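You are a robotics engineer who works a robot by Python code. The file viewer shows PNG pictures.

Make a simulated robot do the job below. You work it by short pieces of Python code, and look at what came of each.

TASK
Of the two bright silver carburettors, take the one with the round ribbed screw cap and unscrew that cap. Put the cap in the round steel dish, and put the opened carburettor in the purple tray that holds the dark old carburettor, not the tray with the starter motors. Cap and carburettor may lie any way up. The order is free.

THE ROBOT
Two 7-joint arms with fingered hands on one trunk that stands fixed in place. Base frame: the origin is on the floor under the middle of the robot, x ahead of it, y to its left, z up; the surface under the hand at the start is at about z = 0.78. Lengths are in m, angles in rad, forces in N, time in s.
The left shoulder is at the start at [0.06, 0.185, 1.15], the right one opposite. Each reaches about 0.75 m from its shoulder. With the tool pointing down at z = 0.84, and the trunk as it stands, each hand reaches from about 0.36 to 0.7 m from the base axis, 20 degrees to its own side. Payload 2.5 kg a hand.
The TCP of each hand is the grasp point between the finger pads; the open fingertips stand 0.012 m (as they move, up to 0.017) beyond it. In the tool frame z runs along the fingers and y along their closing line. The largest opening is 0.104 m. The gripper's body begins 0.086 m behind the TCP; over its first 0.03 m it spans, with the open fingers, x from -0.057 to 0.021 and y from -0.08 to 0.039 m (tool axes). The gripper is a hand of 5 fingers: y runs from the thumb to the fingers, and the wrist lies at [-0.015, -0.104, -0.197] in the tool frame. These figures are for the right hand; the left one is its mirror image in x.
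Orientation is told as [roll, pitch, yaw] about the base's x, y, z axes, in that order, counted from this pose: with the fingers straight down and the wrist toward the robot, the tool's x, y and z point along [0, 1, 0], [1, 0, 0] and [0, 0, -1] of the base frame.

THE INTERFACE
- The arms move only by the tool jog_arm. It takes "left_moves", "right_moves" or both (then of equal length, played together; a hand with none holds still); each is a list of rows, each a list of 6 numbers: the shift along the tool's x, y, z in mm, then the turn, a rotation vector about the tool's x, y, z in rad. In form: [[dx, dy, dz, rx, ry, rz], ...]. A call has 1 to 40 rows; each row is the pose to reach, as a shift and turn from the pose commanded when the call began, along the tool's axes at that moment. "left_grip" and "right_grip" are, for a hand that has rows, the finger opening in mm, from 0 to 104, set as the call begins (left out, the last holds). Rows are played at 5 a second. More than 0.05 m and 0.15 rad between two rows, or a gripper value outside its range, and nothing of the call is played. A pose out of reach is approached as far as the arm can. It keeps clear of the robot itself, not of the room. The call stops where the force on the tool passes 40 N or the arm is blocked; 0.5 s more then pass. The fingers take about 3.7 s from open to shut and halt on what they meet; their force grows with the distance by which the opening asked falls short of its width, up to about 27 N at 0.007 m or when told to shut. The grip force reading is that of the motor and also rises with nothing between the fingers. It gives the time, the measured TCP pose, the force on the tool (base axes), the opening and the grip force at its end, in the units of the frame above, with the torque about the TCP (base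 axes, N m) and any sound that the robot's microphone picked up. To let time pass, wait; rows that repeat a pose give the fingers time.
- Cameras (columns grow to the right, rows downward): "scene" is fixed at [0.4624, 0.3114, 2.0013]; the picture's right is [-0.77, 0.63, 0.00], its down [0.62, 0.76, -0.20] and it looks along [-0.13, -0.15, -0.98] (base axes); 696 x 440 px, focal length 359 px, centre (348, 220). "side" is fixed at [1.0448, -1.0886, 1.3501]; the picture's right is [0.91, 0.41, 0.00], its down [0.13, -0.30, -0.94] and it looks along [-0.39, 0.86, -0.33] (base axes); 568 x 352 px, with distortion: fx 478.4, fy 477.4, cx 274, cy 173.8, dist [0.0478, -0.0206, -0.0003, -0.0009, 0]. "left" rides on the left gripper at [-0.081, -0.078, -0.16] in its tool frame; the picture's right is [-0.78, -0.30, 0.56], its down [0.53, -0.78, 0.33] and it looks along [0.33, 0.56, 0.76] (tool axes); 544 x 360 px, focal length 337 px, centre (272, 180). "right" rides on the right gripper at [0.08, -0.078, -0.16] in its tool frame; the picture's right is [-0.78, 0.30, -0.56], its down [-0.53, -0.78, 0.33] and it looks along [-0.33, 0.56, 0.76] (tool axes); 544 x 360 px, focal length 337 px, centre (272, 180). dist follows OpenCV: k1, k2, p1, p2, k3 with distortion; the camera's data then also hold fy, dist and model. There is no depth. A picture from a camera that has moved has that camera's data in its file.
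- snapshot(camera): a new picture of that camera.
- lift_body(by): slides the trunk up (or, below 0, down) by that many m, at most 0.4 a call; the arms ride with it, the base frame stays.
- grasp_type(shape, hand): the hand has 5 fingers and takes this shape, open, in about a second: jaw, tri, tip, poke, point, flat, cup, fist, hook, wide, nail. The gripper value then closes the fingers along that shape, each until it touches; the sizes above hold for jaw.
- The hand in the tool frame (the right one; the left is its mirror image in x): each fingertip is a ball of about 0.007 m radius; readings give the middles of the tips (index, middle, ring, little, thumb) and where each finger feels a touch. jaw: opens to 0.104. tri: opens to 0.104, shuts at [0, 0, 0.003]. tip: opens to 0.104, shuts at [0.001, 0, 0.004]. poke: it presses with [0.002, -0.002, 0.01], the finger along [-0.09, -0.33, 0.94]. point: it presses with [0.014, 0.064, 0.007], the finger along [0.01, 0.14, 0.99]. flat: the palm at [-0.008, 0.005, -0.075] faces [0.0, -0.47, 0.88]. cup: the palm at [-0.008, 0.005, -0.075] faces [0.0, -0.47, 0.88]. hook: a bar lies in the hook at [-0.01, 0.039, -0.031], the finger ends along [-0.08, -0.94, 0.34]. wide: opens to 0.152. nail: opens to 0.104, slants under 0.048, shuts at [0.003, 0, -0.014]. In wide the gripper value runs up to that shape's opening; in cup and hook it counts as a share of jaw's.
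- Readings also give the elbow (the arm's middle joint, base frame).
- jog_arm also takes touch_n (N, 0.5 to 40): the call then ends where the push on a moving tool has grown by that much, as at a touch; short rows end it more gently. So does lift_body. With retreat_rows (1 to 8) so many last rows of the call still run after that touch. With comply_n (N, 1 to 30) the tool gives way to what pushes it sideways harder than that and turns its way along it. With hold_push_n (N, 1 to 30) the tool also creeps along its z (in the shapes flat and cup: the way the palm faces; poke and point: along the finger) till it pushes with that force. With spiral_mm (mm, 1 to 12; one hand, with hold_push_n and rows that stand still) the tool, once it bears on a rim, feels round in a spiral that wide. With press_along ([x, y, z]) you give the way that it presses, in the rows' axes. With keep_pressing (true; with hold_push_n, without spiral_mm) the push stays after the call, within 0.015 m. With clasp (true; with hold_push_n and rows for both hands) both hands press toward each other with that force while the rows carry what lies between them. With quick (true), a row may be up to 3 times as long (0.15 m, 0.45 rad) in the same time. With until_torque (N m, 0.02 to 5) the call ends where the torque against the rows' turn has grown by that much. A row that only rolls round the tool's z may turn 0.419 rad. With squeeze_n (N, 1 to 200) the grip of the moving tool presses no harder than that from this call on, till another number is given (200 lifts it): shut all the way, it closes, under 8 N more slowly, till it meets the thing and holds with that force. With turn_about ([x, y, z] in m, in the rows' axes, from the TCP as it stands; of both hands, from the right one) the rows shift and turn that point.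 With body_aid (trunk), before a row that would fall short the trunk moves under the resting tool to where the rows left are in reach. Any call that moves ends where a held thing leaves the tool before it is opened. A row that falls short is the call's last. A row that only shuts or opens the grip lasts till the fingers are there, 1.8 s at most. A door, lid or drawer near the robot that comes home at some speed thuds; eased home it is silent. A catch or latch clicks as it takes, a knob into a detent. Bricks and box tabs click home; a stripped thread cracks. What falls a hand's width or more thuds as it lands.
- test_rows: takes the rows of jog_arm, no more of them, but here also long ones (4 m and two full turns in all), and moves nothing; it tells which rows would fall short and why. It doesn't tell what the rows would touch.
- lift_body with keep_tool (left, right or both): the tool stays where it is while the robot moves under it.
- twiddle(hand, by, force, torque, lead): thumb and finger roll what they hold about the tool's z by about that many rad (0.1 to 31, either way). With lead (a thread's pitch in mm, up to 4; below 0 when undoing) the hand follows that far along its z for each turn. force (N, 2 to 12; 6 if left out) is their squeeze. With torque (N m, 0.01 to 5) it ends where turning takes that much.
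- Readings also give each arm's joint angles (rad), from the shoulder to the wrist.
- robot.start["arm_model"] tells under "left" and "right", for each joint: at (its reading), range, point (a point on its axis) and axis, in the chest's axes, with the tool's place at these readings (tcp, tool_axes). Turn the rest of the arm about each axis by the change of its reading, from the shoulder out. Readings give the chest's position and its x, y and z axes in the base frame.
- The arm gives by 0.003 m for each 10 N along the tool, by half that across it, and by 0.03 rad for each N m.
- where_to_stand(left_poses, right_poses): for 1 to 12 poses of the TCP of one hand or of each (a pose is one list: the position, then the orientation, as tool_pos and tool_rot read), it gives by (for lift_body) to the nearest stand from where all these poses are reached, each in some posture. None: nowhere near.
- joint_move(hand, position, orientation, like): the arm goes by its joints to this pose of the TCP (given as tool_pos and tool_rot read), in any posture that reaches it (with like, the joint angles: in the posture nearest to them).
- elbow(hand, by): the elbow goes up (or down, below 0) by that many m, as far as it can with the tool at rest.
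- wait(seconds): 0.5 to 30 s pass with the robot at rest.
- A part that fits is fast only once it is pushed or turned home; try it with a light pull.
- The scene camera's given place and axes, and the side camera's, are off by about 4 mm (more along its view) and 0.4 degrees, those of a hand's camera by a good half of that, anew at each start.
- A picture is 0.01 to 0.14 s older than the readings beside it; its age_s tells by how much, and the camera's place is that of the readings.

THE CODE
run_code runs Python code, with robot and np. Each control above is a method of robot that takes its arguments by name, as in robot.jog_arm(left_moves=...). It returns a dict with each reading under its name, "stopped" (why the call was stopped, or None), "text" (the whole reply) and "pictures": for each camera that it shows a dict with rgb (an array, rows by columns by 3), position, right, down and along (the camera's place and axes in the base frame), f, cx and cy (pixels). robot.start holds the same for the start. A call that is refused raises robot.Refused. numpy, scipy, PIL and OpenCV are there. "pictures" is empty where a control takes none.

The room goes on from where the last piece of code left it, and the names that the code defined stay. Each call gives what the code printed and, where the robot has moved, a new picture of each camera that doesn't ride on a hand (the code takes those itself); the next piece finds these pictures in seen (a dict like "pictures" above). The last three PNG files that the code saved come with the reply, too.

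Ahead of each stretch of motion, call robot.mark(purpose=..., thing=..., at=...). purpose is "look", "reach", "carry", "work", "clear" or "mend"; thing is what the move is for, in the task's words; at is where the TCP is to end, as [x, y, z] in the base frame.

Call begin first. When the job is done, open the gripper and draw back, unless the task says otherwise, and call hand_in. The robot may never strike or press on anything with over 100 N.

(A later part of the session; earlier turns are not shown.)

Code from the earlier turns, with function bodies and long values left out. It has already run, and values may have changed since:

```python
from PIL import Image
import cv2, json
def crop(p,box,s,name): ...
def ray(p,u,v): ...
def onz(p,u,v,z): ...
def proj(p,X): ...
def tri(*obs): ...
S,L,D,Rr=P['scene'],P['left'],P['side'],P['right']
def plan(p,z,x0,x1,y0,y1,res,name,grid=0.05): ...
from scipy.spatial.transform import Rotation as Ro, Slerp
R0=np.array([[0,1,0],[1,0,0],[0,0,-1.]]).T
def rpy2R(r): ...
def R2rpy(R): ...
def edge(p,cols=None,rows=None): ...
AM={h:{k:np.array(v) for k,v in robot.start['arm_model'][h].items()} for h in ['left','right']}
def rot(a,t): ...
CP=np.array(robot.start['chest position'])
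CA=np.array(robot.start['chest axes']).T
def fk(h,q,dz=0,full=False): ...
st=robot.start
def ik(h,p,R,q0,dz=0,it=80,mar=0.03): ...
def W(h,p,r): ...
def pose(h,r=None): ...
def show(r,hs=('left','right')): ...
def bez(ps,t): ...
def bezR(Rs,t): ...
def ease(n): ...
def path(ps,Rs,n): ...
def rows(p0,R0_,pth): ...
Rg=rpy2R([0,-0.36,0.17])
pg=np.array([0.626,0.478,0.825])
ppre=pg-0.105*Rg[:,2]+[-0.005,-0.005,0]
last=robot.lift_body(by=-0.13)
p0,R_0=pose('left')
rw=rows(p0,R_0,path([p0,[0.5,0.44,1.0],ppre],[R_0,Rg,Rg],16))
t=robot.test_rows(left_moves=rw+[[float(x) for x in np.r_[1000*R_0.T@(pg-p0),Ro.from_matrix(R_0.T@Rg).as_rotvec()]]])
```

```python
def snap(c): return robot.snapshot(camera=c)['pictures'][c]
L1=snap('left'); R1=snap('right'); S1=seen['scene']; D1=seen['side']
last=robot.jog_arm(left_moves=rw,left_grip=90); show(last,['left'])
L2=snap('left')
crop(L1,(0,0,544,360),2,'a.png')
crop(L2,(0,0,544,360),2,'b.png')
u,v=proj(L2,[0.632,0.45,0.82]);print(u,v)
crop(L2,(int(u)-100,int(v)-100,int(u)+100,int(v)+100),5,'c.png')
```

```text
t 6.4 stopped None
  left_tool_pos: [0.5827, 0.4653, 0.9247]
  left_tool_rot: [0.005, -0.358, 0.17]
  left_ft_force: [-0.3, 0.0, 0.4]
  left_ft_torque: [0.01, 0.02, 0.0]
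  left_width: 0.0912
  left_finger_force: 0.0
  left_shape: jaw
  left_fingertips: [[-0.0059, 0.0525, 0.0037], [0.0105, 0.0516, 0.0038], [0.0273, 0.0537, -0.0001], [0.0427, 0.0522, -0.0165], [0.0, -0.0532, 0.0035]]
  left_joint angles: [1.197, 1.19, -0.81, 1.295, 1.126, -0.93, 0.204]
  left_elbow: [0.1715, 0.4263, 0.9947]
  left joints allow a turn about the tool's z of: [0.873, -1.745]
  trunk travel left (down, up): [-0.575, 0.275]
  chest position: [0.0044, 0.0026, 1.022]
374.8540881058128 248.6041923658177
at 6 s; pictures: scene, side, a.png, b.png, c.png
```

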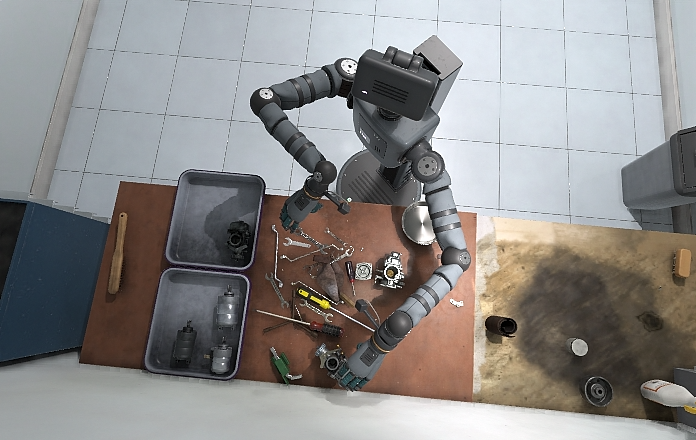

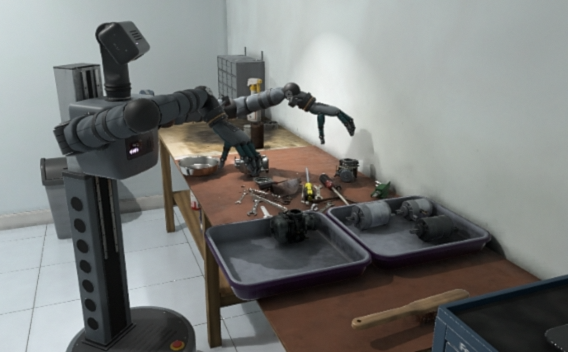

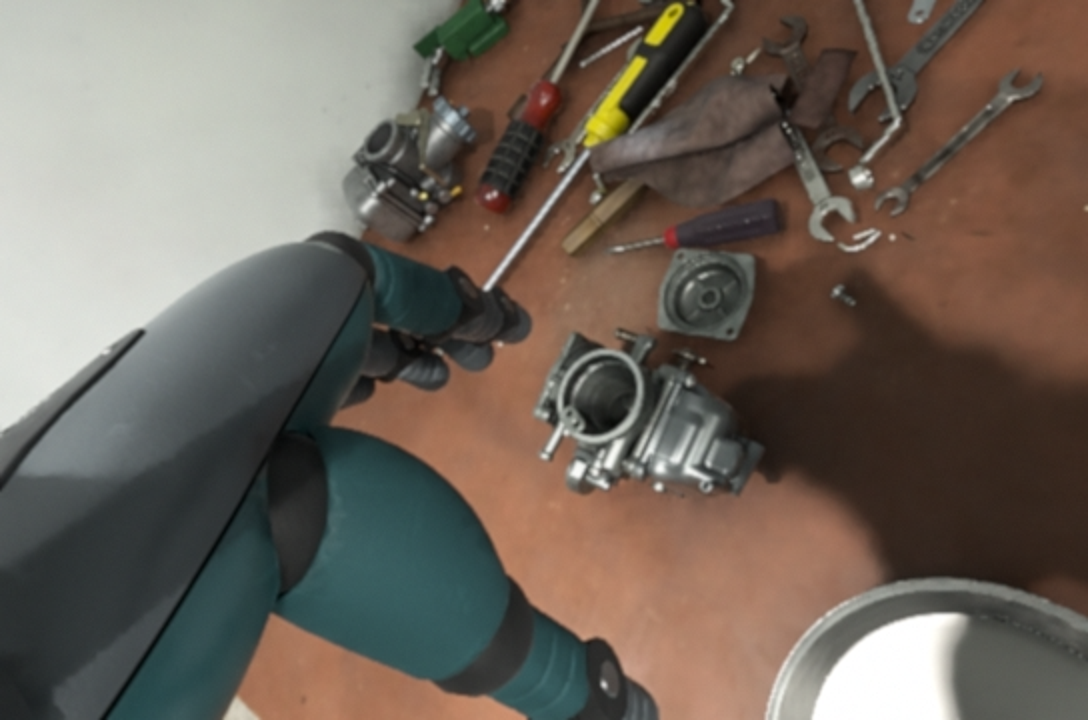

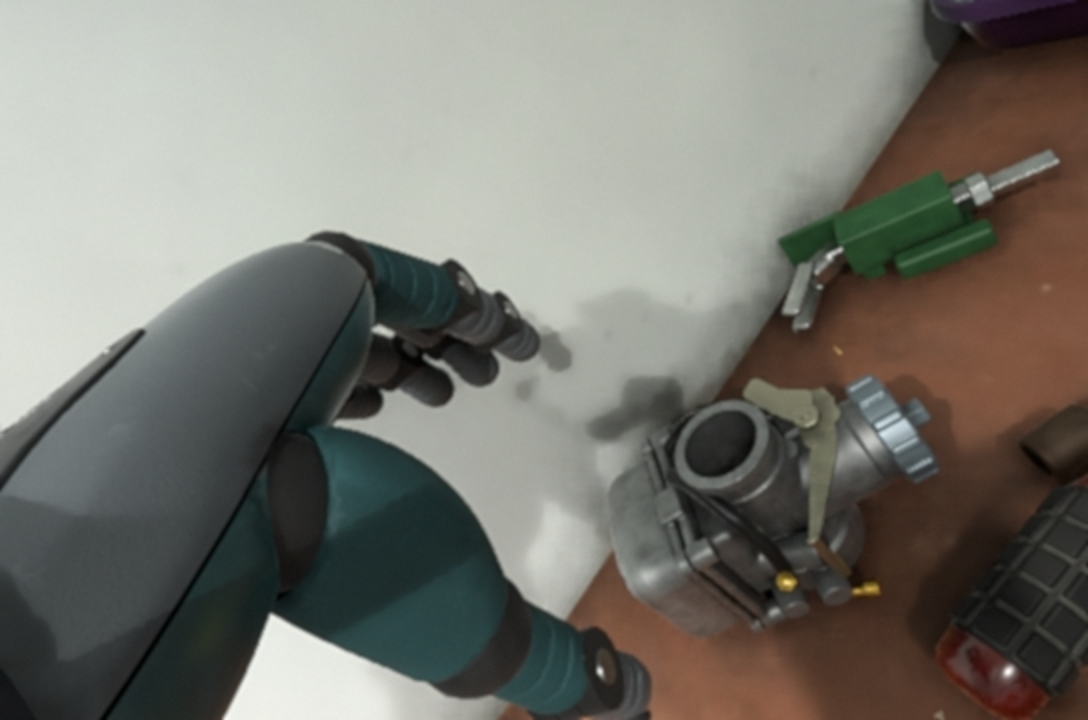

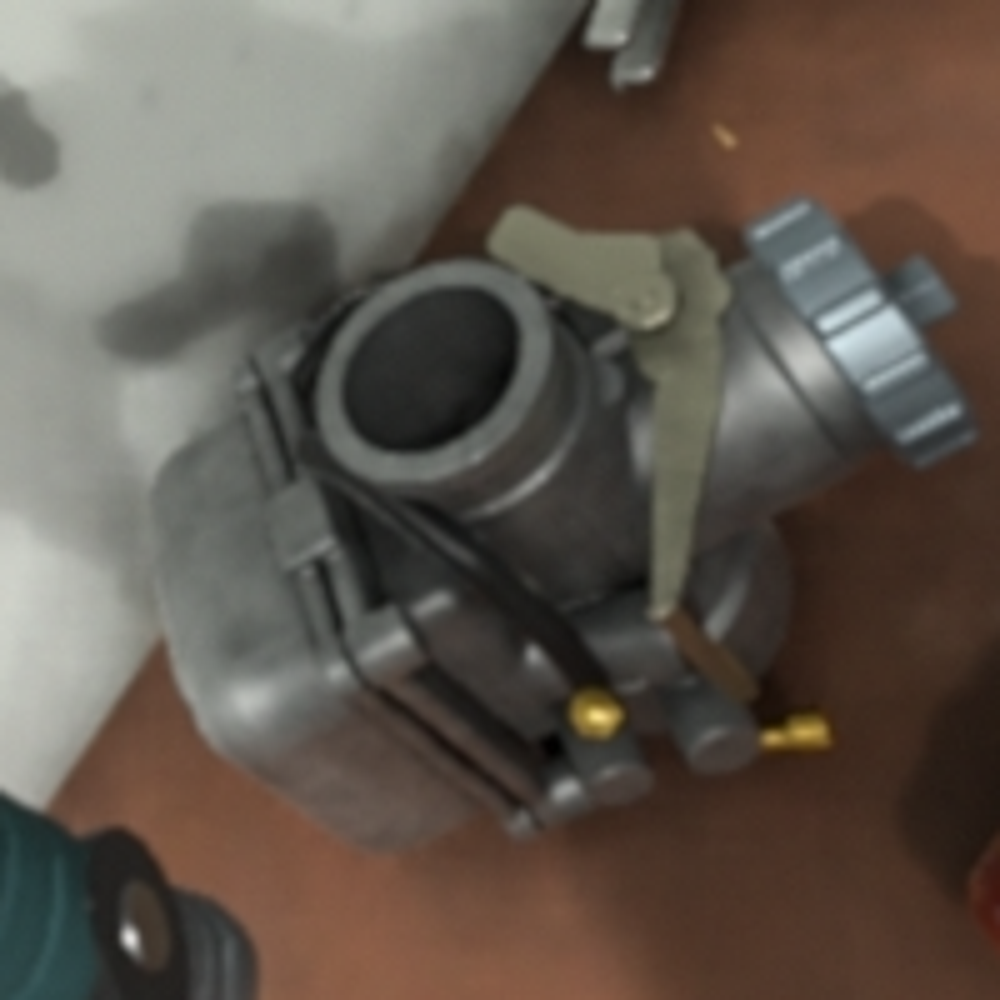

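```python
l2=lambda x,y:(L2,274+x/5,148+y/5); s0=lambda x,y:(S,305+x/16,335+y/16); d0=lambda x,y:(D,320+x/13,140+y/13)
print('bore',tri(l2(435,368),s0(440,455),d0(368,260)),tri(l2(435,368),(L1,379/2,139/2),(L,241.1,109.4)))
print('pivot',tri(l2(645,297),s0(315,327)))
print('ltip',tri(l2(662,612),s0(548,232)),tri(l2(503,228),s0(262,525)))
print('brass2',tri(l2(597,713),s0(598,290)))
print('nub',tri(l2(935,280),d0(340,470)))
print('crumb',tri(l2(725,135),(L,210+607/11,75+140/11)))
for uv in [(960/2,45/2),(760/2,335/2),(600/2,570/2),(500/2,712/2)]:
    X=onz(L2,*uv,0.78); print('wall',X,X[0]+X[1])
def circ(c,ax,r,n=32):
    ax=np.array(ax,float);ax/=np.linalg.norm(ax);u=np.cross(ax,[.3,.5,.81]);u/=np.linalg.norm(u);v=np.cross(ax,u);t=np.linspace(0,2*np.pi,n+1)
    return np.array(c)+r*(np.outer(np.cos(t),u)+np.outer(np.sin(t),v))
def rrect(s,b0,b1,z0,z1,r):
    o=[]
    for cb,cz,a0 in [(b1-r,z1-r,0),(b0+r,z1-r,90),(b0+r,z0+r,180),(b1-r,z0+r,270)]:
        for a in np.radians(a0+np.linspace(0,90,5)): o.append([cb+r*np.cos(a),s,cz+r*np.sin(a)])
    return np.array(o+[o[0]])
# carb frame: x=b (far), y=s (to bowl), z=bore axis
def model():
    return [circ([0,0,.04],[0,0,1],.018),circ([0,-.056,0],[0,1,0],.021),circ([0,-.046,0],[0,1,0],.021),circ([0,-.064,0],[0,1,0],.004),
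      rrect(.034,-.031,.031,-.027,.033,.008),rrect(.058,-.030,.030,-.026,.032,.008),circ([0,0,-.04],[0,0,1],.024)]
def overlay(p,curves,c,half,s):
    u,v=proj(p,c);x0,y0=int(u)-half,int(v)-half
    im=np.array(Image.fromarray(p['rgb']).crop((x0,y0,x0+2*half,y0+2*half)).resize((int(2*half*s),)*2,Image.BICUBIC))
    for cv in curves:
        q=((proj(p,cv)-[x0,y0])*s).astype(np.int32);cv2.polylines(im,[q],False,(0,255,0),1,cv2.LINE_AA)
    print('origin',x0,y0,'scale',s)
    return im
c0=np.array([0.632,0.443,0.82]);Rc=rot([0,0,1],0.17)
cur=[c0+m@Rc.T for m in model()]
Image.fromarray(overlay(L2,cur,c0,100,5)).save('a.png')
Image.fromarray(overlay(S,cur,c0,30,16)).save('b.png')
Image.fromarray(np.hstack([overlay(L1,cur,c0,50,7),overlay(D,cur,c0,25,14)])).save('c.png')
```

```text
bore (array([0.6313, 0.4431, 0.858 ]), [0.0011, 0.0012, 0.0006]) (array([0.6255, 0.4383, 0.8653]), [0.0009, 0.0005, 0.001])
pivot (array([0.6372, 0.4124, 0.8479]), [0.0, 0.0])
ltip (array([0.5939, 0.4265, 0.8379]), [0.0019, 0.0019]) (array([0.6687, 0.4339, 0.84  ]), [0.0008, 0.0008])
brass2 (array([0.5952, 0.4446, 0.8156]), [0.0006, 0.0006])
nub (array([0.6431, 0.3789, 0.8212]), [0.0008, 0.0008])
crumb (array([0.7173, 0.4017, 0.7904]), [0.0019, 0.0019])
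wall [0.9224 0.2739 0.78  ] 1.196323172115719
wall [0.7606 0.4404 0.78  ] 1.2010894217805483
wall [0.6495 0.5531 0.78  ] 1.202608036443162
wall [0.5901 0.616  0.78  ] 1.2061129227955338
origin 282 145 scale 5
origin 302 330 scale 16
origin 156 34 scale 7
origin 323 145 scale 14
at 6 s; pictures: a.png, b.png, c.png
```

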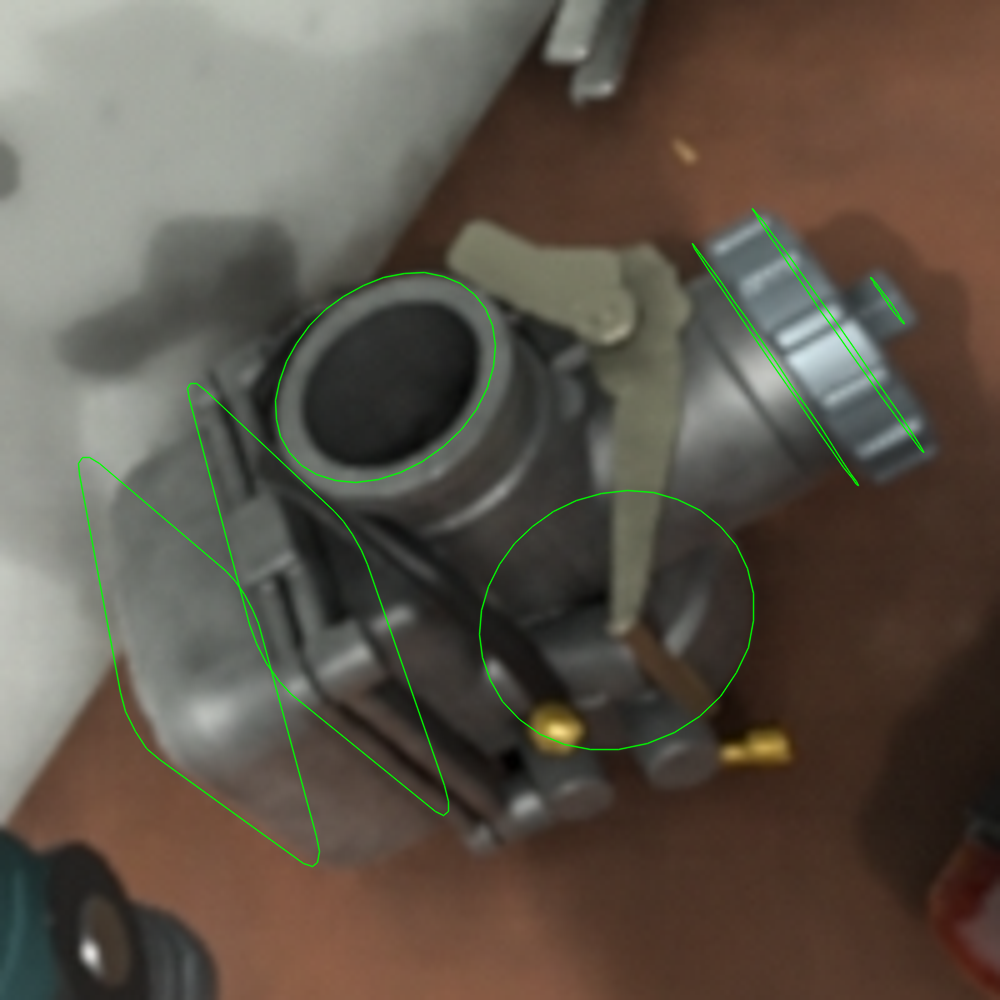

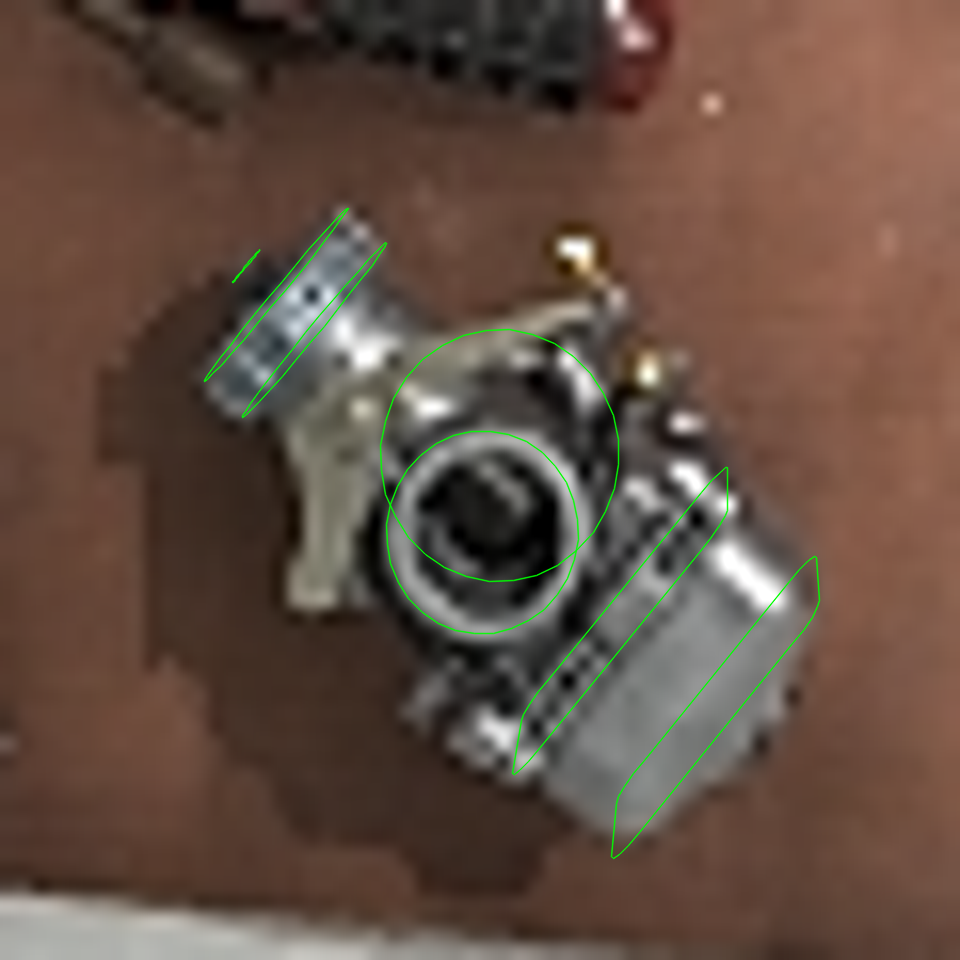

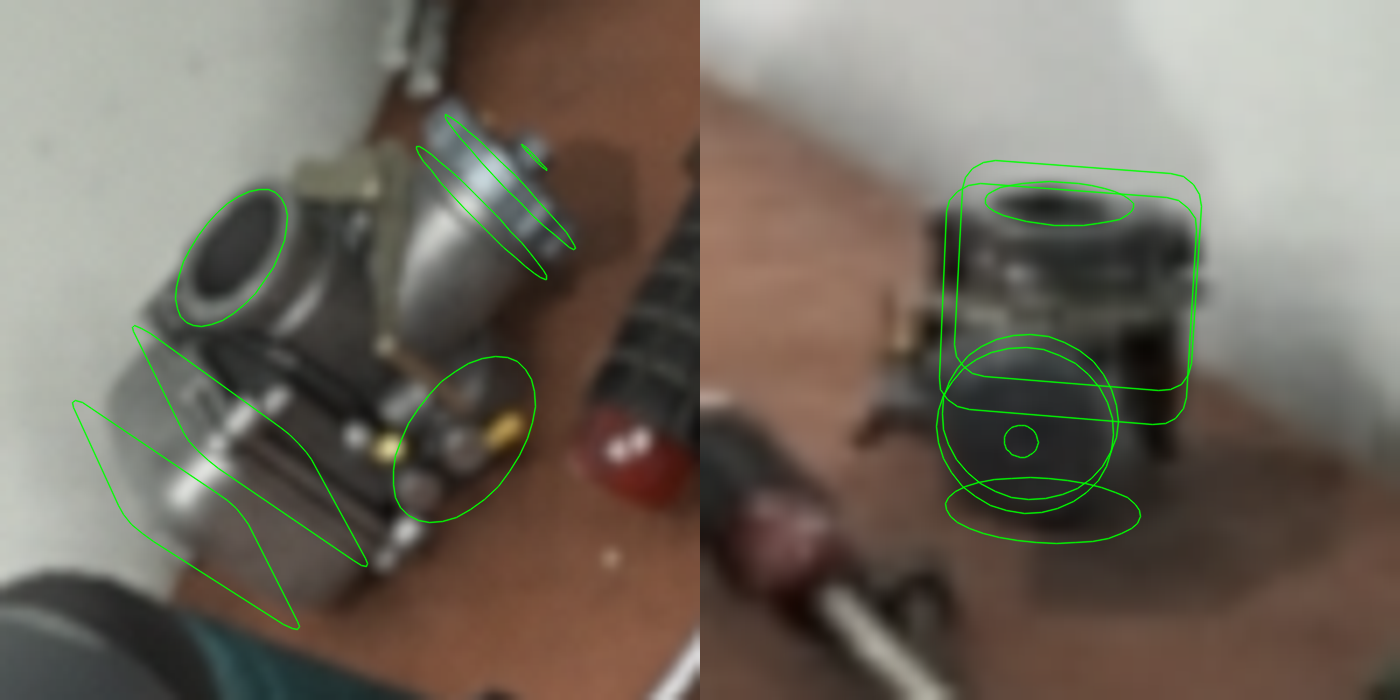

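```python
def model():
    return [circ([0,0,.039],[0,0,1],.018),circ([0,-.057,0],[0,1,0],.021),circ([0,-.048,0],[0,1,0],.021),circ([0,-.065,0],[0,1,0],.004),
      rrect(.030,-.033,.032,-.033,.025,.004),rrect(.058,-.029,.028,-.030,.022,.009)]
c0=np.array([0.632,0.443,0.82]);Rc=rot([0,0,1],0.18)
cur=[c0+m@Rc.T for m in model()]
Image.fromarray(overlay(L2,cur,c0,100,5)).save('a.png')
Image.fromarray(np.hstack([overlay(S,cur,c0,30,10),overlay(L1,cur,c0,50,6),overlay(D,cur,c0,25,12)])).save('b.png')
# unwarp near face b=-0.032
ss=np.arange(0.08,-0.03,-0.00015);zz=np.arange(0.045,-0.045,-0.00015)
Z,SS=np.meshgrid(zz,ss,indexing='ij');pts=c0+np.stack([np.full(Z.size,-0.032),SS.ravel(),Z.ravel()],1)@Rc.T
uv=proj(L2,pts).reshape(Z.shape+(2,)).astype(np.float32)-.5
im=cv2.remap(L2['rgb'],uv[...,0],uv[...,1],cv2.INTER_CUBIC);im=(255*(im/255.)**0.6).astype(np.uint8)
for s in np.arange(0,0.071,0.01):
    c=int((0.08-s)/0.00015);cv2.line(im,(c,0),(c,im.shape[0]),(0,255,0),1);cv2.putText(im,'%.2f'%s,(c,12),0,.4,(255,0,0))
Image.fromarray(im).save('c.png')
```

```text
origin 282 145 scale 5
origin 302 330 scale 10
origin 156 34 scale 6
origin 323 145 scale 12
at 6 s; pictures: a.png, b.png, c.png
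```

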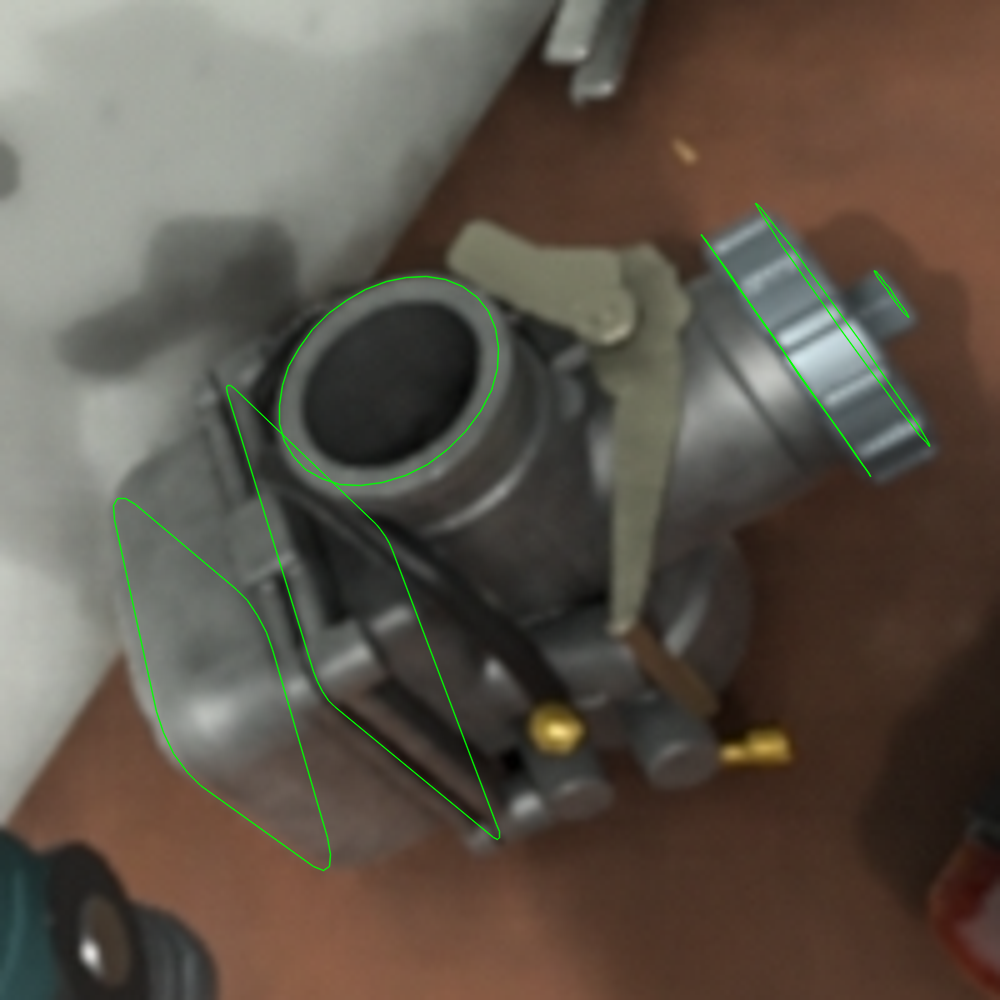

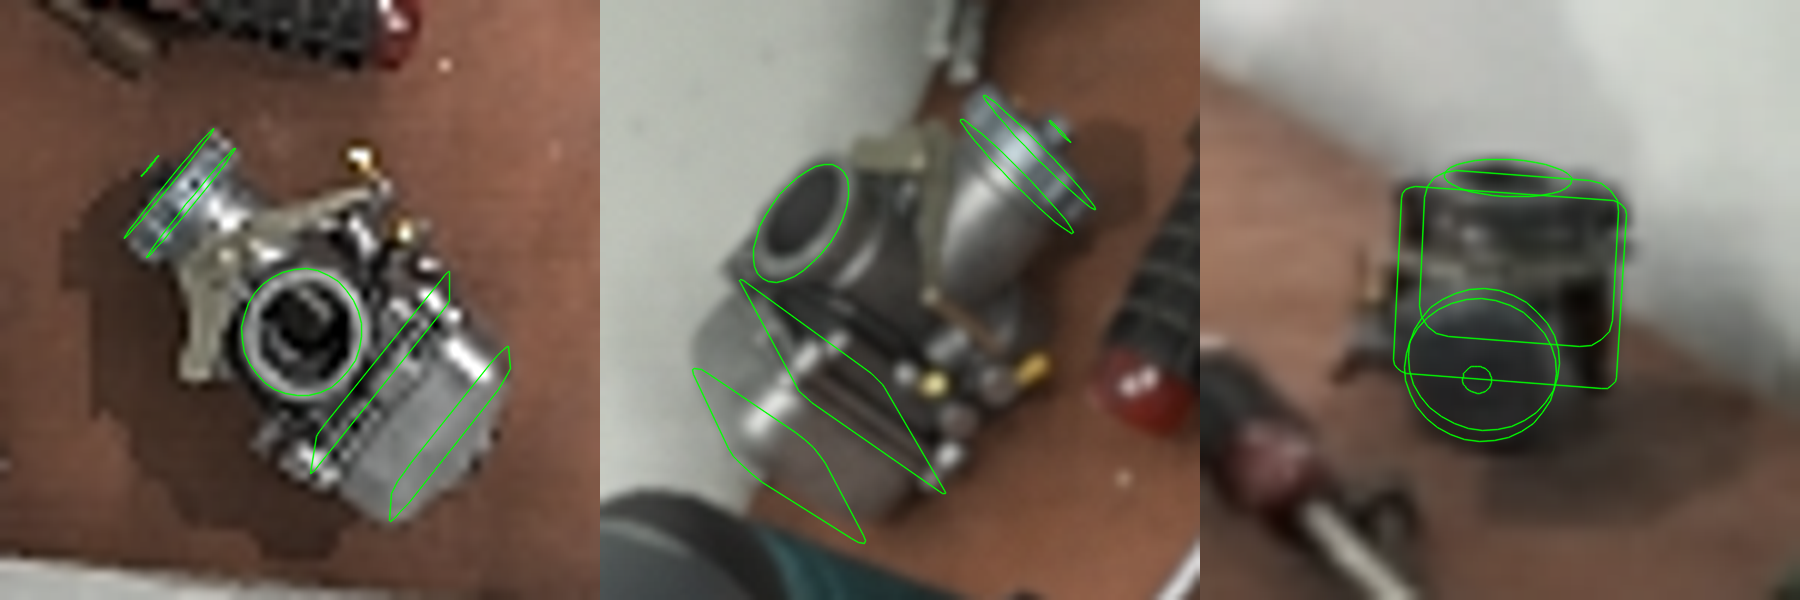

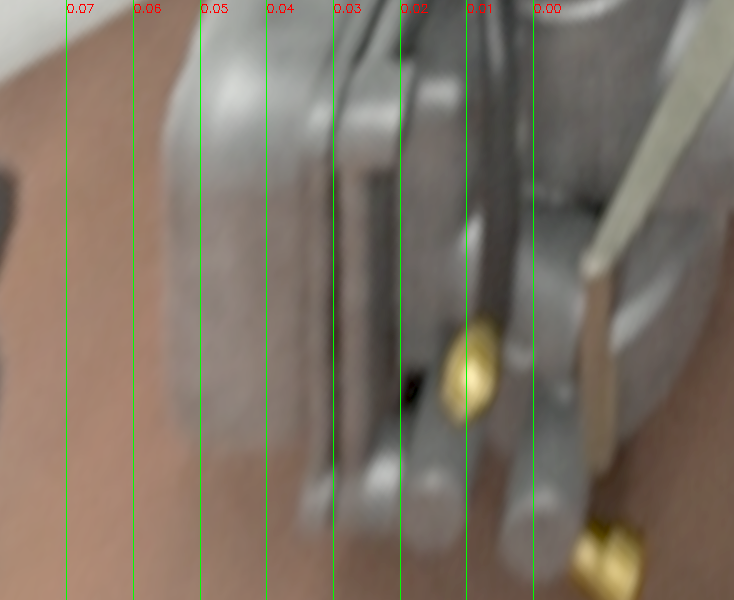

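```python
Rg=rpy2R([0,-0.33,0.18]); pg=c0+Rc@[-0.0015,0.038,-0.002]
p0,R_0=pose('left')
rw=rows(p0,R_0,path([p0,pg+[-0.008,-0.003,0.075],pg+[0,0,0.05],pg],[R_0,Rg,Rg,Rg],12))
t=robot.test_rows(left_moves=rw);print(t['text'],pg)
if 'every row' in t['text']:
    robot.mark(purpose='reach',thing='silver carburettor with the ribbed screw cap',at=[float(x) for x in pg])
    last=robot.jog_arm(left_moves=rw,left_grip=84,touch_n=6); show(last,['left'])
    L3=snap('left');crop(L3,(0,0,544,360),2,'a.png')
    Image.fromarray(np.hstack([overlay(snap('scene'),cur,c0,40,9),overlay(snap('side'),cur,c0,40,9)])).save('b.png')
```

```text
every row is in reach
left fingertips at the last pose, as now bent (base frame): [[0.675, 0.483, 0.831], [0.672, 0.499, 0.831], [0.669, 0.515, 0.835], [0.66, 0.53, 0.851], [0.576, 0.471, 0.798]] [0.6237 0.4801 0.818 ]
t 11.5 stopped None
  left_tool_pos: [0.6249, 0.4789, 0.8184]
  left_tool_rot: [-0.007, -0.331, 0.179]
  left_ft_force: [-0.9, 0.0, -0.1]
  left_ft_torque: [-0.01, -0.04, -0.01]
  left_width: 0.0817
  left_finger_force: 0.0
  left_shape: jaw
  left_fingertips: [[-0.0063, 0.0488, 0.004], [0.0113, 0.0505, 0.0029], [0.0273, 0.0501, -0.0004], [0.0421, 0.0479, -0.0149], [0.0002, -0.0501, 0.0036]]
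  left_joint angles: [1.114, 0.99, -0.876, 0.915, 1.199, -0.674, -0.005]
  left_elbow: [0.21, 0.4033, 0.9586]
  left joints allow a turn about the tool's z of: [0.0, -1.396]
  trunk travel left (down, up): [-0.575, 0.275]
  chest position: [0.0036, 0.0017, 1.0192]
origin 292 320 scale 9
origin 308 130 scale 9
at 12 s; pictures: scene, side, a.png, b.png
```

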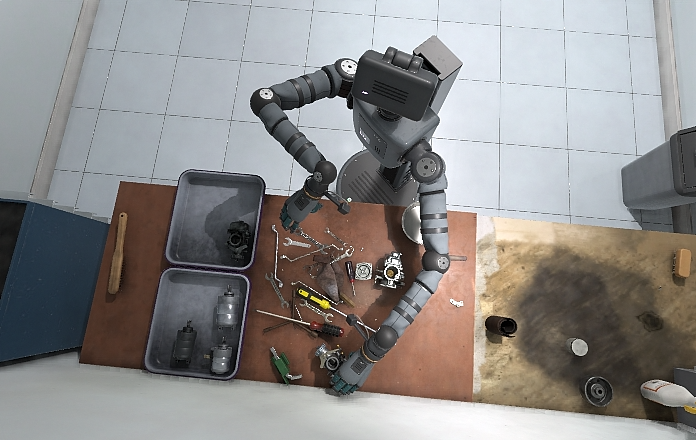

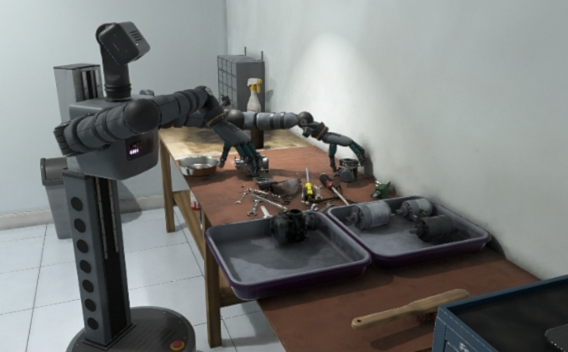

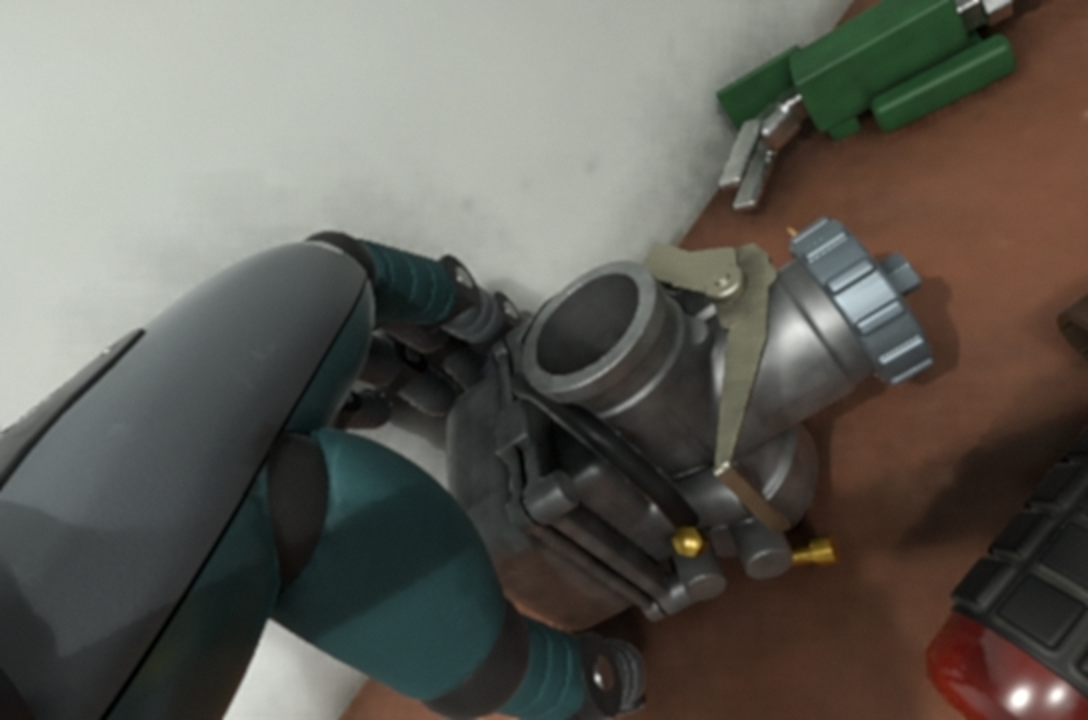

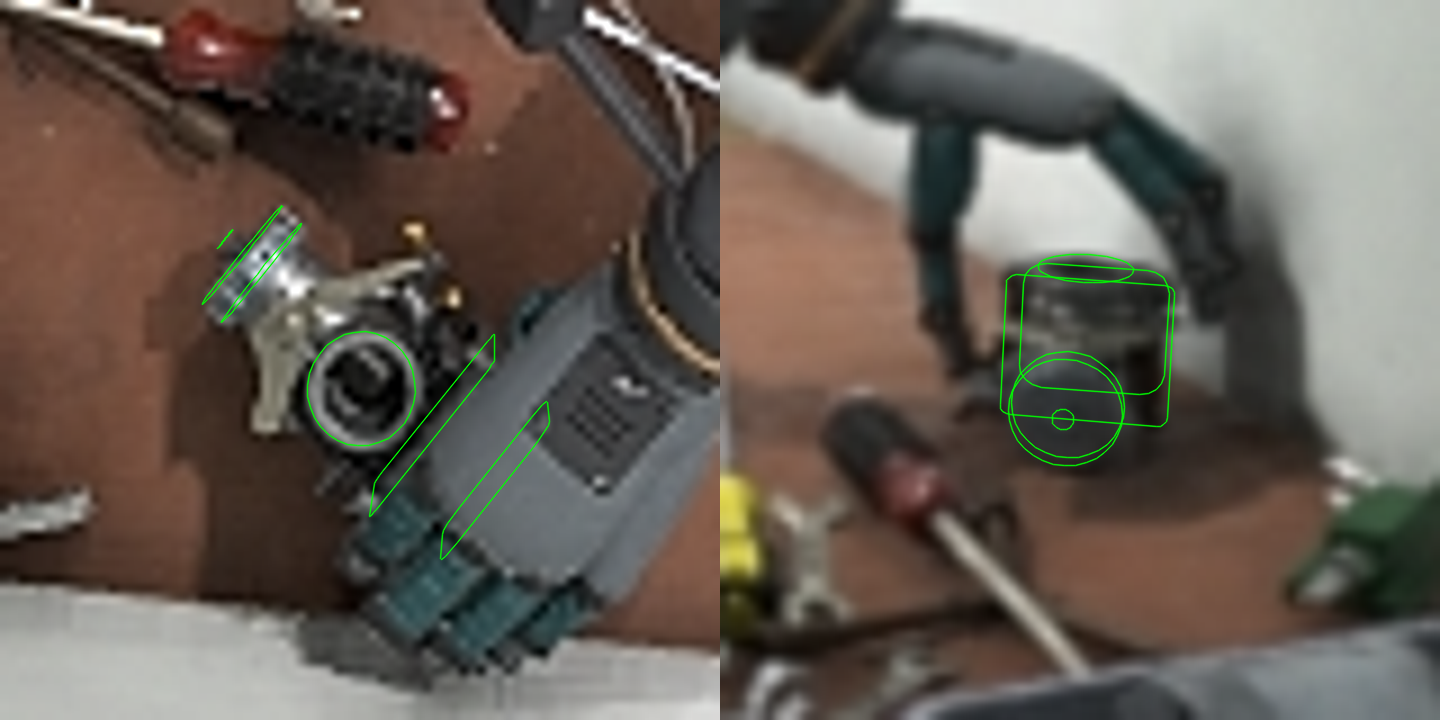

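```python
Z6=[0.]*6
last=robot.jog_arm(left_moves=[Z6],left_grip=40); show(last,['left'])
L4=snap('left');crop(L4,(0,0,544,360),2,'a.png')
Image.fromarray(np.hstack([overlay(snap('scene'),cur,c0,40,9),overlay(snap('side'),cur,c0,40,9)])).save('b.png')
```

```text
t 12.9 stopped None
  left_tool_pos: [0.6235, 0.4802, 0.8176]
  left_tool_rot: [-0.002, -0.329, 0.178]
  left_ft_force: [-1.0, 0.1, 0.5]
  left_mean force: [0.06, 0.07, 0.78]
  left_ft_torque: [-0.09, 0.11, -0.02]
  left_width: 0.053
  left_finger_force: 27.0
  left_shape: jaw
  left_fingertips: [[-0.005, 0.0379, 0.003], [0.0109, 0.037, 0.004], [0.0271, 0.0312, -0.0001], [0.0432, 0.0333, -0.0121], [0.001, -0.0374, 0.0026]]
  left_touch: [[-0.0073, 0.04, -0.0155], [0.0111, 0.031, 0.0034], -, -, [0.001, -0.0333, 0.0035]]
  left_joint angles: [1.112, 0.993, -0.878, 0.922, 1.19, -0.674, 0.007]
  left_elbow: [0.2111, 0.4028, 0.9592]
  left joints allow a turn about the tool's z of: [0.0, -1.396]
  trunk travel left (down, up): [-0.575, 0.275]
  chest position: [0.0032, 0.0015, 1.0192]
origin 292 320 scale 9
origin 308 130 scale 9
at 13 s; pictures: scene, side, a.png, b.png
```

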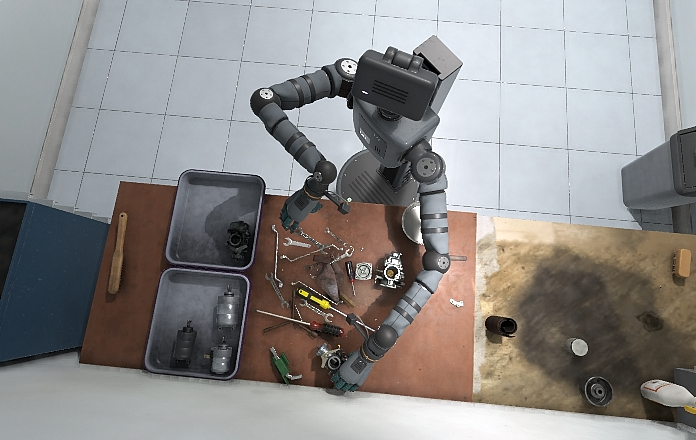

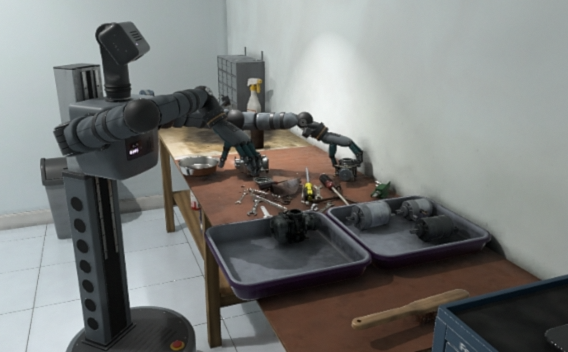

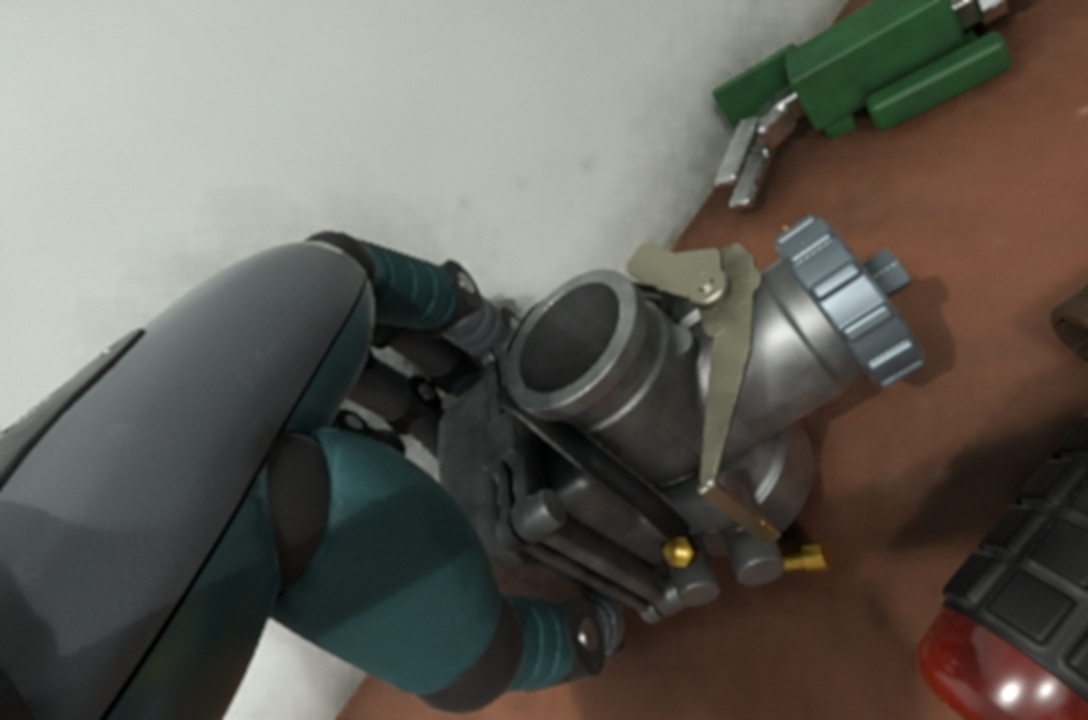

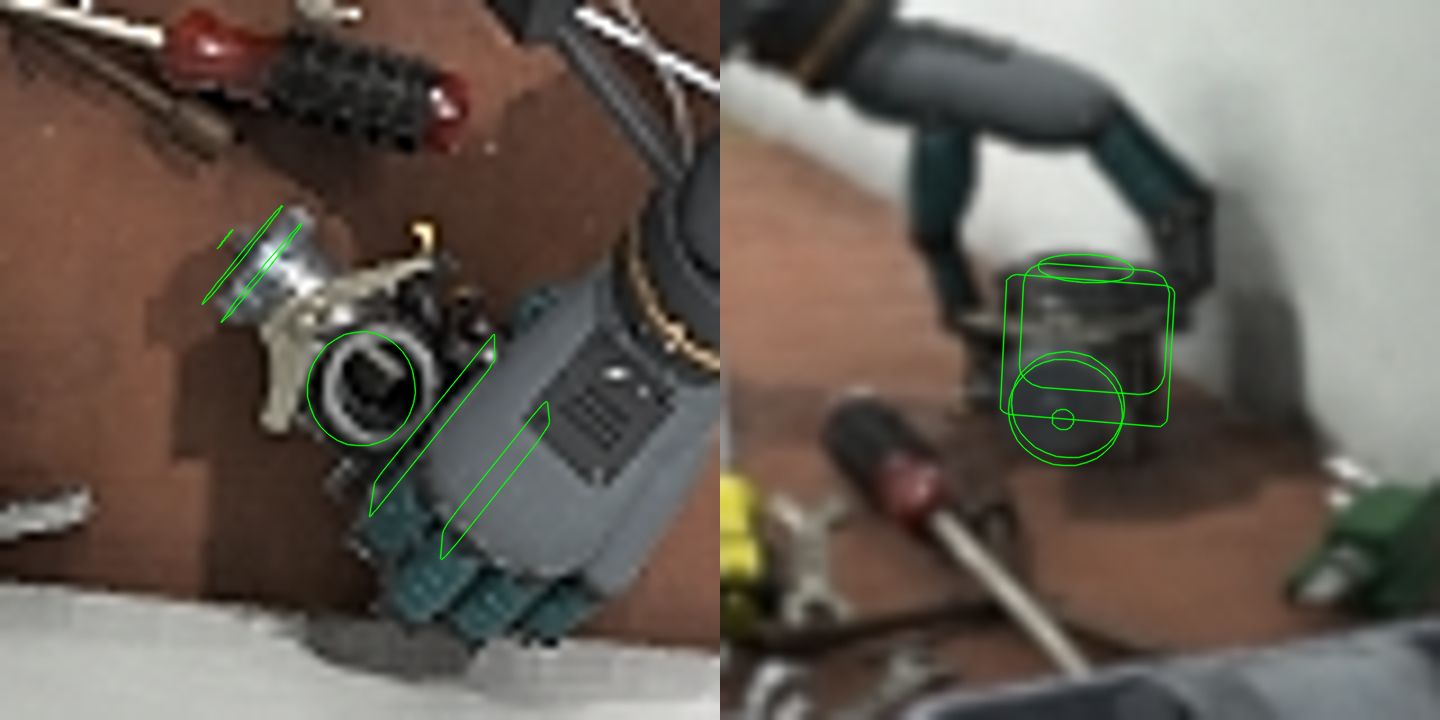

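```python
DZ=last['chest position'][2]-CP[2]
qL=np.array(last['left_joint angles']);qR=np.array(last['right_joint angles'])
def follow(h,q,pth,dz=None):
    dz=DZ if dz is None else dz; es=[]
    for p,R in pth:
        q,e=ik(h,p,R,q,dz,it=25);es.append(e)
    return q,max(es)
capT=np.array([-0.090,0.001,-0.002])
pL,RL=pose('left');pR,RR=pose('right')
def cfg(C,tilt,tilt2,yawL):
    T=rot([1,0,0],tilt)@rot([0,1,0],tilt2)   # cap axis = T z
    RLh=T@rot([0,0,1],yawL)@rot([1,0,0],-np.pi/2)@R0
    return T,np.array(C)-RLh@capT,RLh
def rng_right(C,T,y0=0.6):
    Rr_=lambda y:T@rot([0,0,1],y)@R0
    q,e=follow('right',qR,path([pR,C],[RR,Rr_(y0)],8))
    if e>1e-3: return None,q
    out=[]
    for sg in (-1,1):
        qq=q.copy();y=y0
        while abs(y-y0)<2.6:
            q2,e=ik('right',np.array(C),Rr_(y+sg*.15),qq,DZ,it=25)
            pts=fk('right',q2,DZ,True)[2]
            if e>1e-3 or np.linalg.norm(pts[5]-pts[1])>0.5:break
            qq=q2;y+=sg*.15
        out.append(round(y,2))
    return out,q
for C in ([0.42,0.04,1.0],[0.40,0.08,1.0],[0.45,0.0,1.0]):
  for tilt,t2 in [(0,0),(0.35,0),(0.35,-0.3),(0.6,-0.2),(0.8,0)]:
    T,pl,Rl=cfg(C,tilt,t2,0.2)
    ql,el=follow('left',qL,path([pL,pL+[-.05,-.05,.15],pl],[RL,RL,Rl],12))
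    r,q=rng_right(C,T)
    ptsl=fk('left',ql,DZ,True)[2]
    print(C,tilt,t2,'L',round(el,4),ql.round(2),'elb',ptsl[3].round(2),'wr',ptsl[5].round(2),'| R',r,q.round(2))
```

```text
[0.42, 0.04, 1.0] 0 0 L 0.0001 [ 0.15  0.91 -0.5   2.3   0.31 -0.27  2.13] elb [0.1  0.39 0.85] wr [0.28 0.21 0.9 ] | R [-1.35, 1.05] [ 1.95  0.39 -1.34  1.75 -1.62  1.42 -2.31]
[0.42, 0.04, 1.0] 0.35 0 L 0.0002 [ 0.55  1.27 -0.74  2.39  0.51 -0.42  2.09] elb [0.12 0.44 0.95] wr [0.28 0.24 0.96] | R [-1.8, 1.05] [ 1.8   0.63 -1.28  1.95 -1.68  1.11 -2.2 ]
[0.42, 0.04, 1.0] 0.35 -0.3 L 0.0001 [ 0.39  1.1  -0.59  2.18  0.88 -0.15  1.35] elb [0.13 0.42 0.9 ] wr [0.32 0.25 0.92] | R [-2.1, 1.2] [ 1.88  0.67 -1.41  2.21 -2.11  1.1  -1.87]
[0.42, 0.04, 1.0] 0.6 -0.2 L 0.0002 [ 0.73  1.3  -0.79  2.3   0.91 -0.41  1.49] elb [0.13 0.44 0.96] wr [0.3  0.25 0.99] | R [-2.1, 1.05] [ 1.73  0.8  -1.36  2.23 -2.14  0.86 -1.8 ]
[0.42, 0.04, 1.0] 0.8 0 L 0.0002 [ 0.99  1.29 -0.79  2.41  1.05 -0.91  1.57] elb [0.14 0.44 0.98] wr [0.28 0.23 1.05] | R [-2.1, 0.9] [ 1.57  0.88 -1.3   2.12 -1.84  0.6  -2.05]
[0.4, 0.08, 1.0] 0 0 L 0.0026 [ 0.5   1.36 -1.02  2.34  1.95  0.33  0.72] elb [0.11 0.45 0.96] wr [0.26 0.25 0.9 ] | R [-1.05, 1.2] [ 1.97  0.26 -1.34  1.73 -1.65  1.44 -2.2 ]
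[0.4, 0.08, 1.0] 0.35 0 L 0.0002 [ 0.77  1.56 -1.06  2.41  0.05 -0.18  2.63] elb [0.08 0.45 1.01] wr [0.26 0.28 0.96] | R [-1.8, 1.2] [ 1.82  0.5  -1.29  1.97 -1.76  1.14 -2.05]
[0.4, 0.08, 1.0] 0.35 -0.3 L 0.0002 [ 0.1   1.25 -0.34  2.2   2.39 -0.08 -0.1 ] elb [0.09 0.44 0.93] wr [0.3  0.29 0.92] | R [-2.1, 1.35] [ 1.91  0.5  -1.42  2.2  -2.16  1.19 -1.73]
[0.4, 0.08, 1.0] 0.6 -0.2 L 0.0002 [ 0.78  1.55 -0.91  2.31  1.2  -0.17  1.27] elb [0.08 0.45 1.01] wr [0.28 0.29 0.99] | R [-2.1, 1.2] [ 1.75  0.65 -1.37  2.25 -2.25  0.98 -1.63]
[0.4, 0.08, 1.0] 0.8 0 L 0.0002 [ 0.97  1.58 -0.82  2.44  1.23 -0.66  1.44] elb [0.08 0.46 1.02] wr [0.26 0.27 1.05] | R [-2.1, 1.05] [ 1.58  0.75 -1.3   2.18 -2.07  0.68 -1.78]
[0.45, 0.0, 1.0] 0 0 L 0.0002 [ 0.32  0.71 -0.62  2.19  0.34 -0.38  2.02] elb [0.14 0.35 0.82] wr [0.31 0.17 0.9 ] | R [-1.5, 0.9] [ 1.92  0.5  -1.35  1.7  -1.6   1.39 -2.47]
[0.45, 0.0, 1.0] 0.35 0 L 0.0002 [ 0.63  0.97 -0.75  2.29  0.57 -0.62  1.91] elb [0.17 0.4  0.9 ] wr [0.31 0.2  0.96] | R [-1.8, 0.9] [ 1.77  0.73 -1.28  1.86 -1.58  1.09 -2.41]
[0.45, 0.0, 1.0] 0.35 -0.3 L 0.0002 [ 0.54  0.88 -0.69  2.08  0.76 -0.28  1.39] elb [0.17 0.39 0.87] wr [0.35 0.21 0.92] | R [-2.1, 1.05] [ 1.84  0.8  -1.41  2.14 -2.02  0.99 -2.07]
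[0.45, 0.0, 1.0] 0.6 -0.2 L 0.0002 [ 0.79  1.03 -0.78  2.2   0.83 -0.6   1.46] elb [0.18 0.41 0.92] wr [0.33 0.21 0.99] | R [-2.1, 0.9] [ 1.7   0.92 -1.36  2.14 -1.97  0.74 -2.05]
[0.45, 0.0, 1.0] 0.8 0 L 0.0001 [ 1.04  1.01 -0.82  2.31  0.92 -1.08  1.59] elb [0.2  0.41 0.95] wr [0.31 0.19 1.05] | R [-2.1, 0.9] [ 1.54  0.96 -1.27  2.   -1.52  0.58 -2.42]
at 13 s; pictures: none, as the robot has not moved
```

```python
C=np.array([0.45,0.06,1.01])
T,plh,Rlh=cfg(C,0.5,-0.12,0.1);A=T[:,2]
Rr_=lambda y:T@rot([0,0,1],y)@R0
print(rng_right(C,T,0.0))
Y0=-1.2
pl1=pL+[-0.04,-0.03,0.085];Rl1=bezR([RL,Rlh],0.2)
pr1=C+0.075*A
lp=path([pL,pL+[-0.004,-0.002,0.05],pl1],[RL,RL,Rl1],12)
rp=path([pR,pR+[0,-0.02,0.08],pr1],[RR,Rr_(Y0*0.5)],12)
rwl,rwr=rows(pL,RL,lp),rows(pR,RR,rp)
def long_rows(p0,R_0,pth): return [[float(x) for x in np.r_[1000*R_0.T@(p-p0),Ro.from_matrix(R_0.T@R).as_rotvec()]] for p,R in pth]
t=robot.test_rows(left_moves=rwl+long_rows(pL,RL,[(plh,Rlh)]*8),right_moves=rwr+long_rows(pR,RR,[(pr1,Rr_(Y0))]+[(C,Rr_(y)) for y in np.linspace(Y0,0.9,7)]));print(t['text'])
for y in [-1.8,-1.5,-1.2,-0.6,0,0.6,0.9]:
    q,e=follow('right',qR,path([pR,C],[RR,Rr_(y)],12));pts=fk('right',q,DZ,True)[2];print(y,round(e,4),q.round(2),pts[3].round(2),pts[5].round(2),(C+Rr_(y)@[.08,-.078,-.16]).round(2))
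print('Lcam',plh+Rlh@[-.081,-.078,-.16],'Lwrist',plh+Rlh@[.015,-.104,-.197],plh)
```

```text
([-1.8, 1.05], array([ 1.885 ,  0.4626, -1.3557,  1.9314, -1.9492,  1.3525, -1.3929]))
every row is in reach
left fingertips at the last pose, as now bent (base frame): [[0.498, 0.096, 0.94], [0.499, 0.103, 0.924], [0.494, 0.114, 0.911], [0.497, 0.132, 0.903], [0.424, 0.097, 0.922]]
right fingertips at the last pose, as now bent (base frame): [[0.479, 0.101, 1.034], [0.493, 0.092, 1.03], [0.506, 0.08, 1.03], [0.514, 0.061, 1.042], [0.412, 0.021, 0.982]]
-1.8 0.0 [ 2.11 -0.1  -1.61  0.85 -1.14  1.98 -0.32] [ 0.29 -0.14  1.15] [0.44 0.06 1.23] [0.53 0.03 1.19]
-1.5 0.0001 [ 2.03 -0.02 -1.42  1.09 -1.41  1.98 -0.43] [ 0.3  -0.16  1.14] [0.4  0.06 1.23] [0.5  0.05 1.2 ]
-1.2 0.0002 [ 2.01  0.06 -1.38  1.31 -1.55  1.91 -0.58] [ 0.3  -0.18  1.14] [0.38 0.05 1.22] [0.48 0.07 1.2 ]
-0.6 0.0002 [ 1.97  0.25 -1.37  1.69 -1.77  1.68 -0.94] [ 0.3  -0.23  1.13] [0.33 0.01 1.19] [0.41 0.08 1.2 ]
0 0.0001 [ 1.88  0.46 -1.36  1.93 -1.95  1.35 -1.39] [ 0.3  -0.29  1.1 ] [ 0.32 -0.04  1.16] [0.35 0.06 1.18]
0.6 0.0 [ 1.76  0.63 -1.33  1.96 -1.89  0.93 -2.07] [ 0.28 -0.33  1.07] [ 0.35 -0.09  1.14] [0.32 0.01 1.15]
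0.9 0.0001 [ 1.71  0.67 -1.31  1.89 -1.66  0.77 -2.57] [ 0.28 -0.34  1.05] [ 0.37 -0.11  1.13] [ 0.32 -0.02  1.13]
Lcam [0.3574 0.2007 1.0638] Lwrist [0.3395 0.2782 0.9935] [0.46   0.101  0.9305]
at 13 s; pictures: scene, side
```

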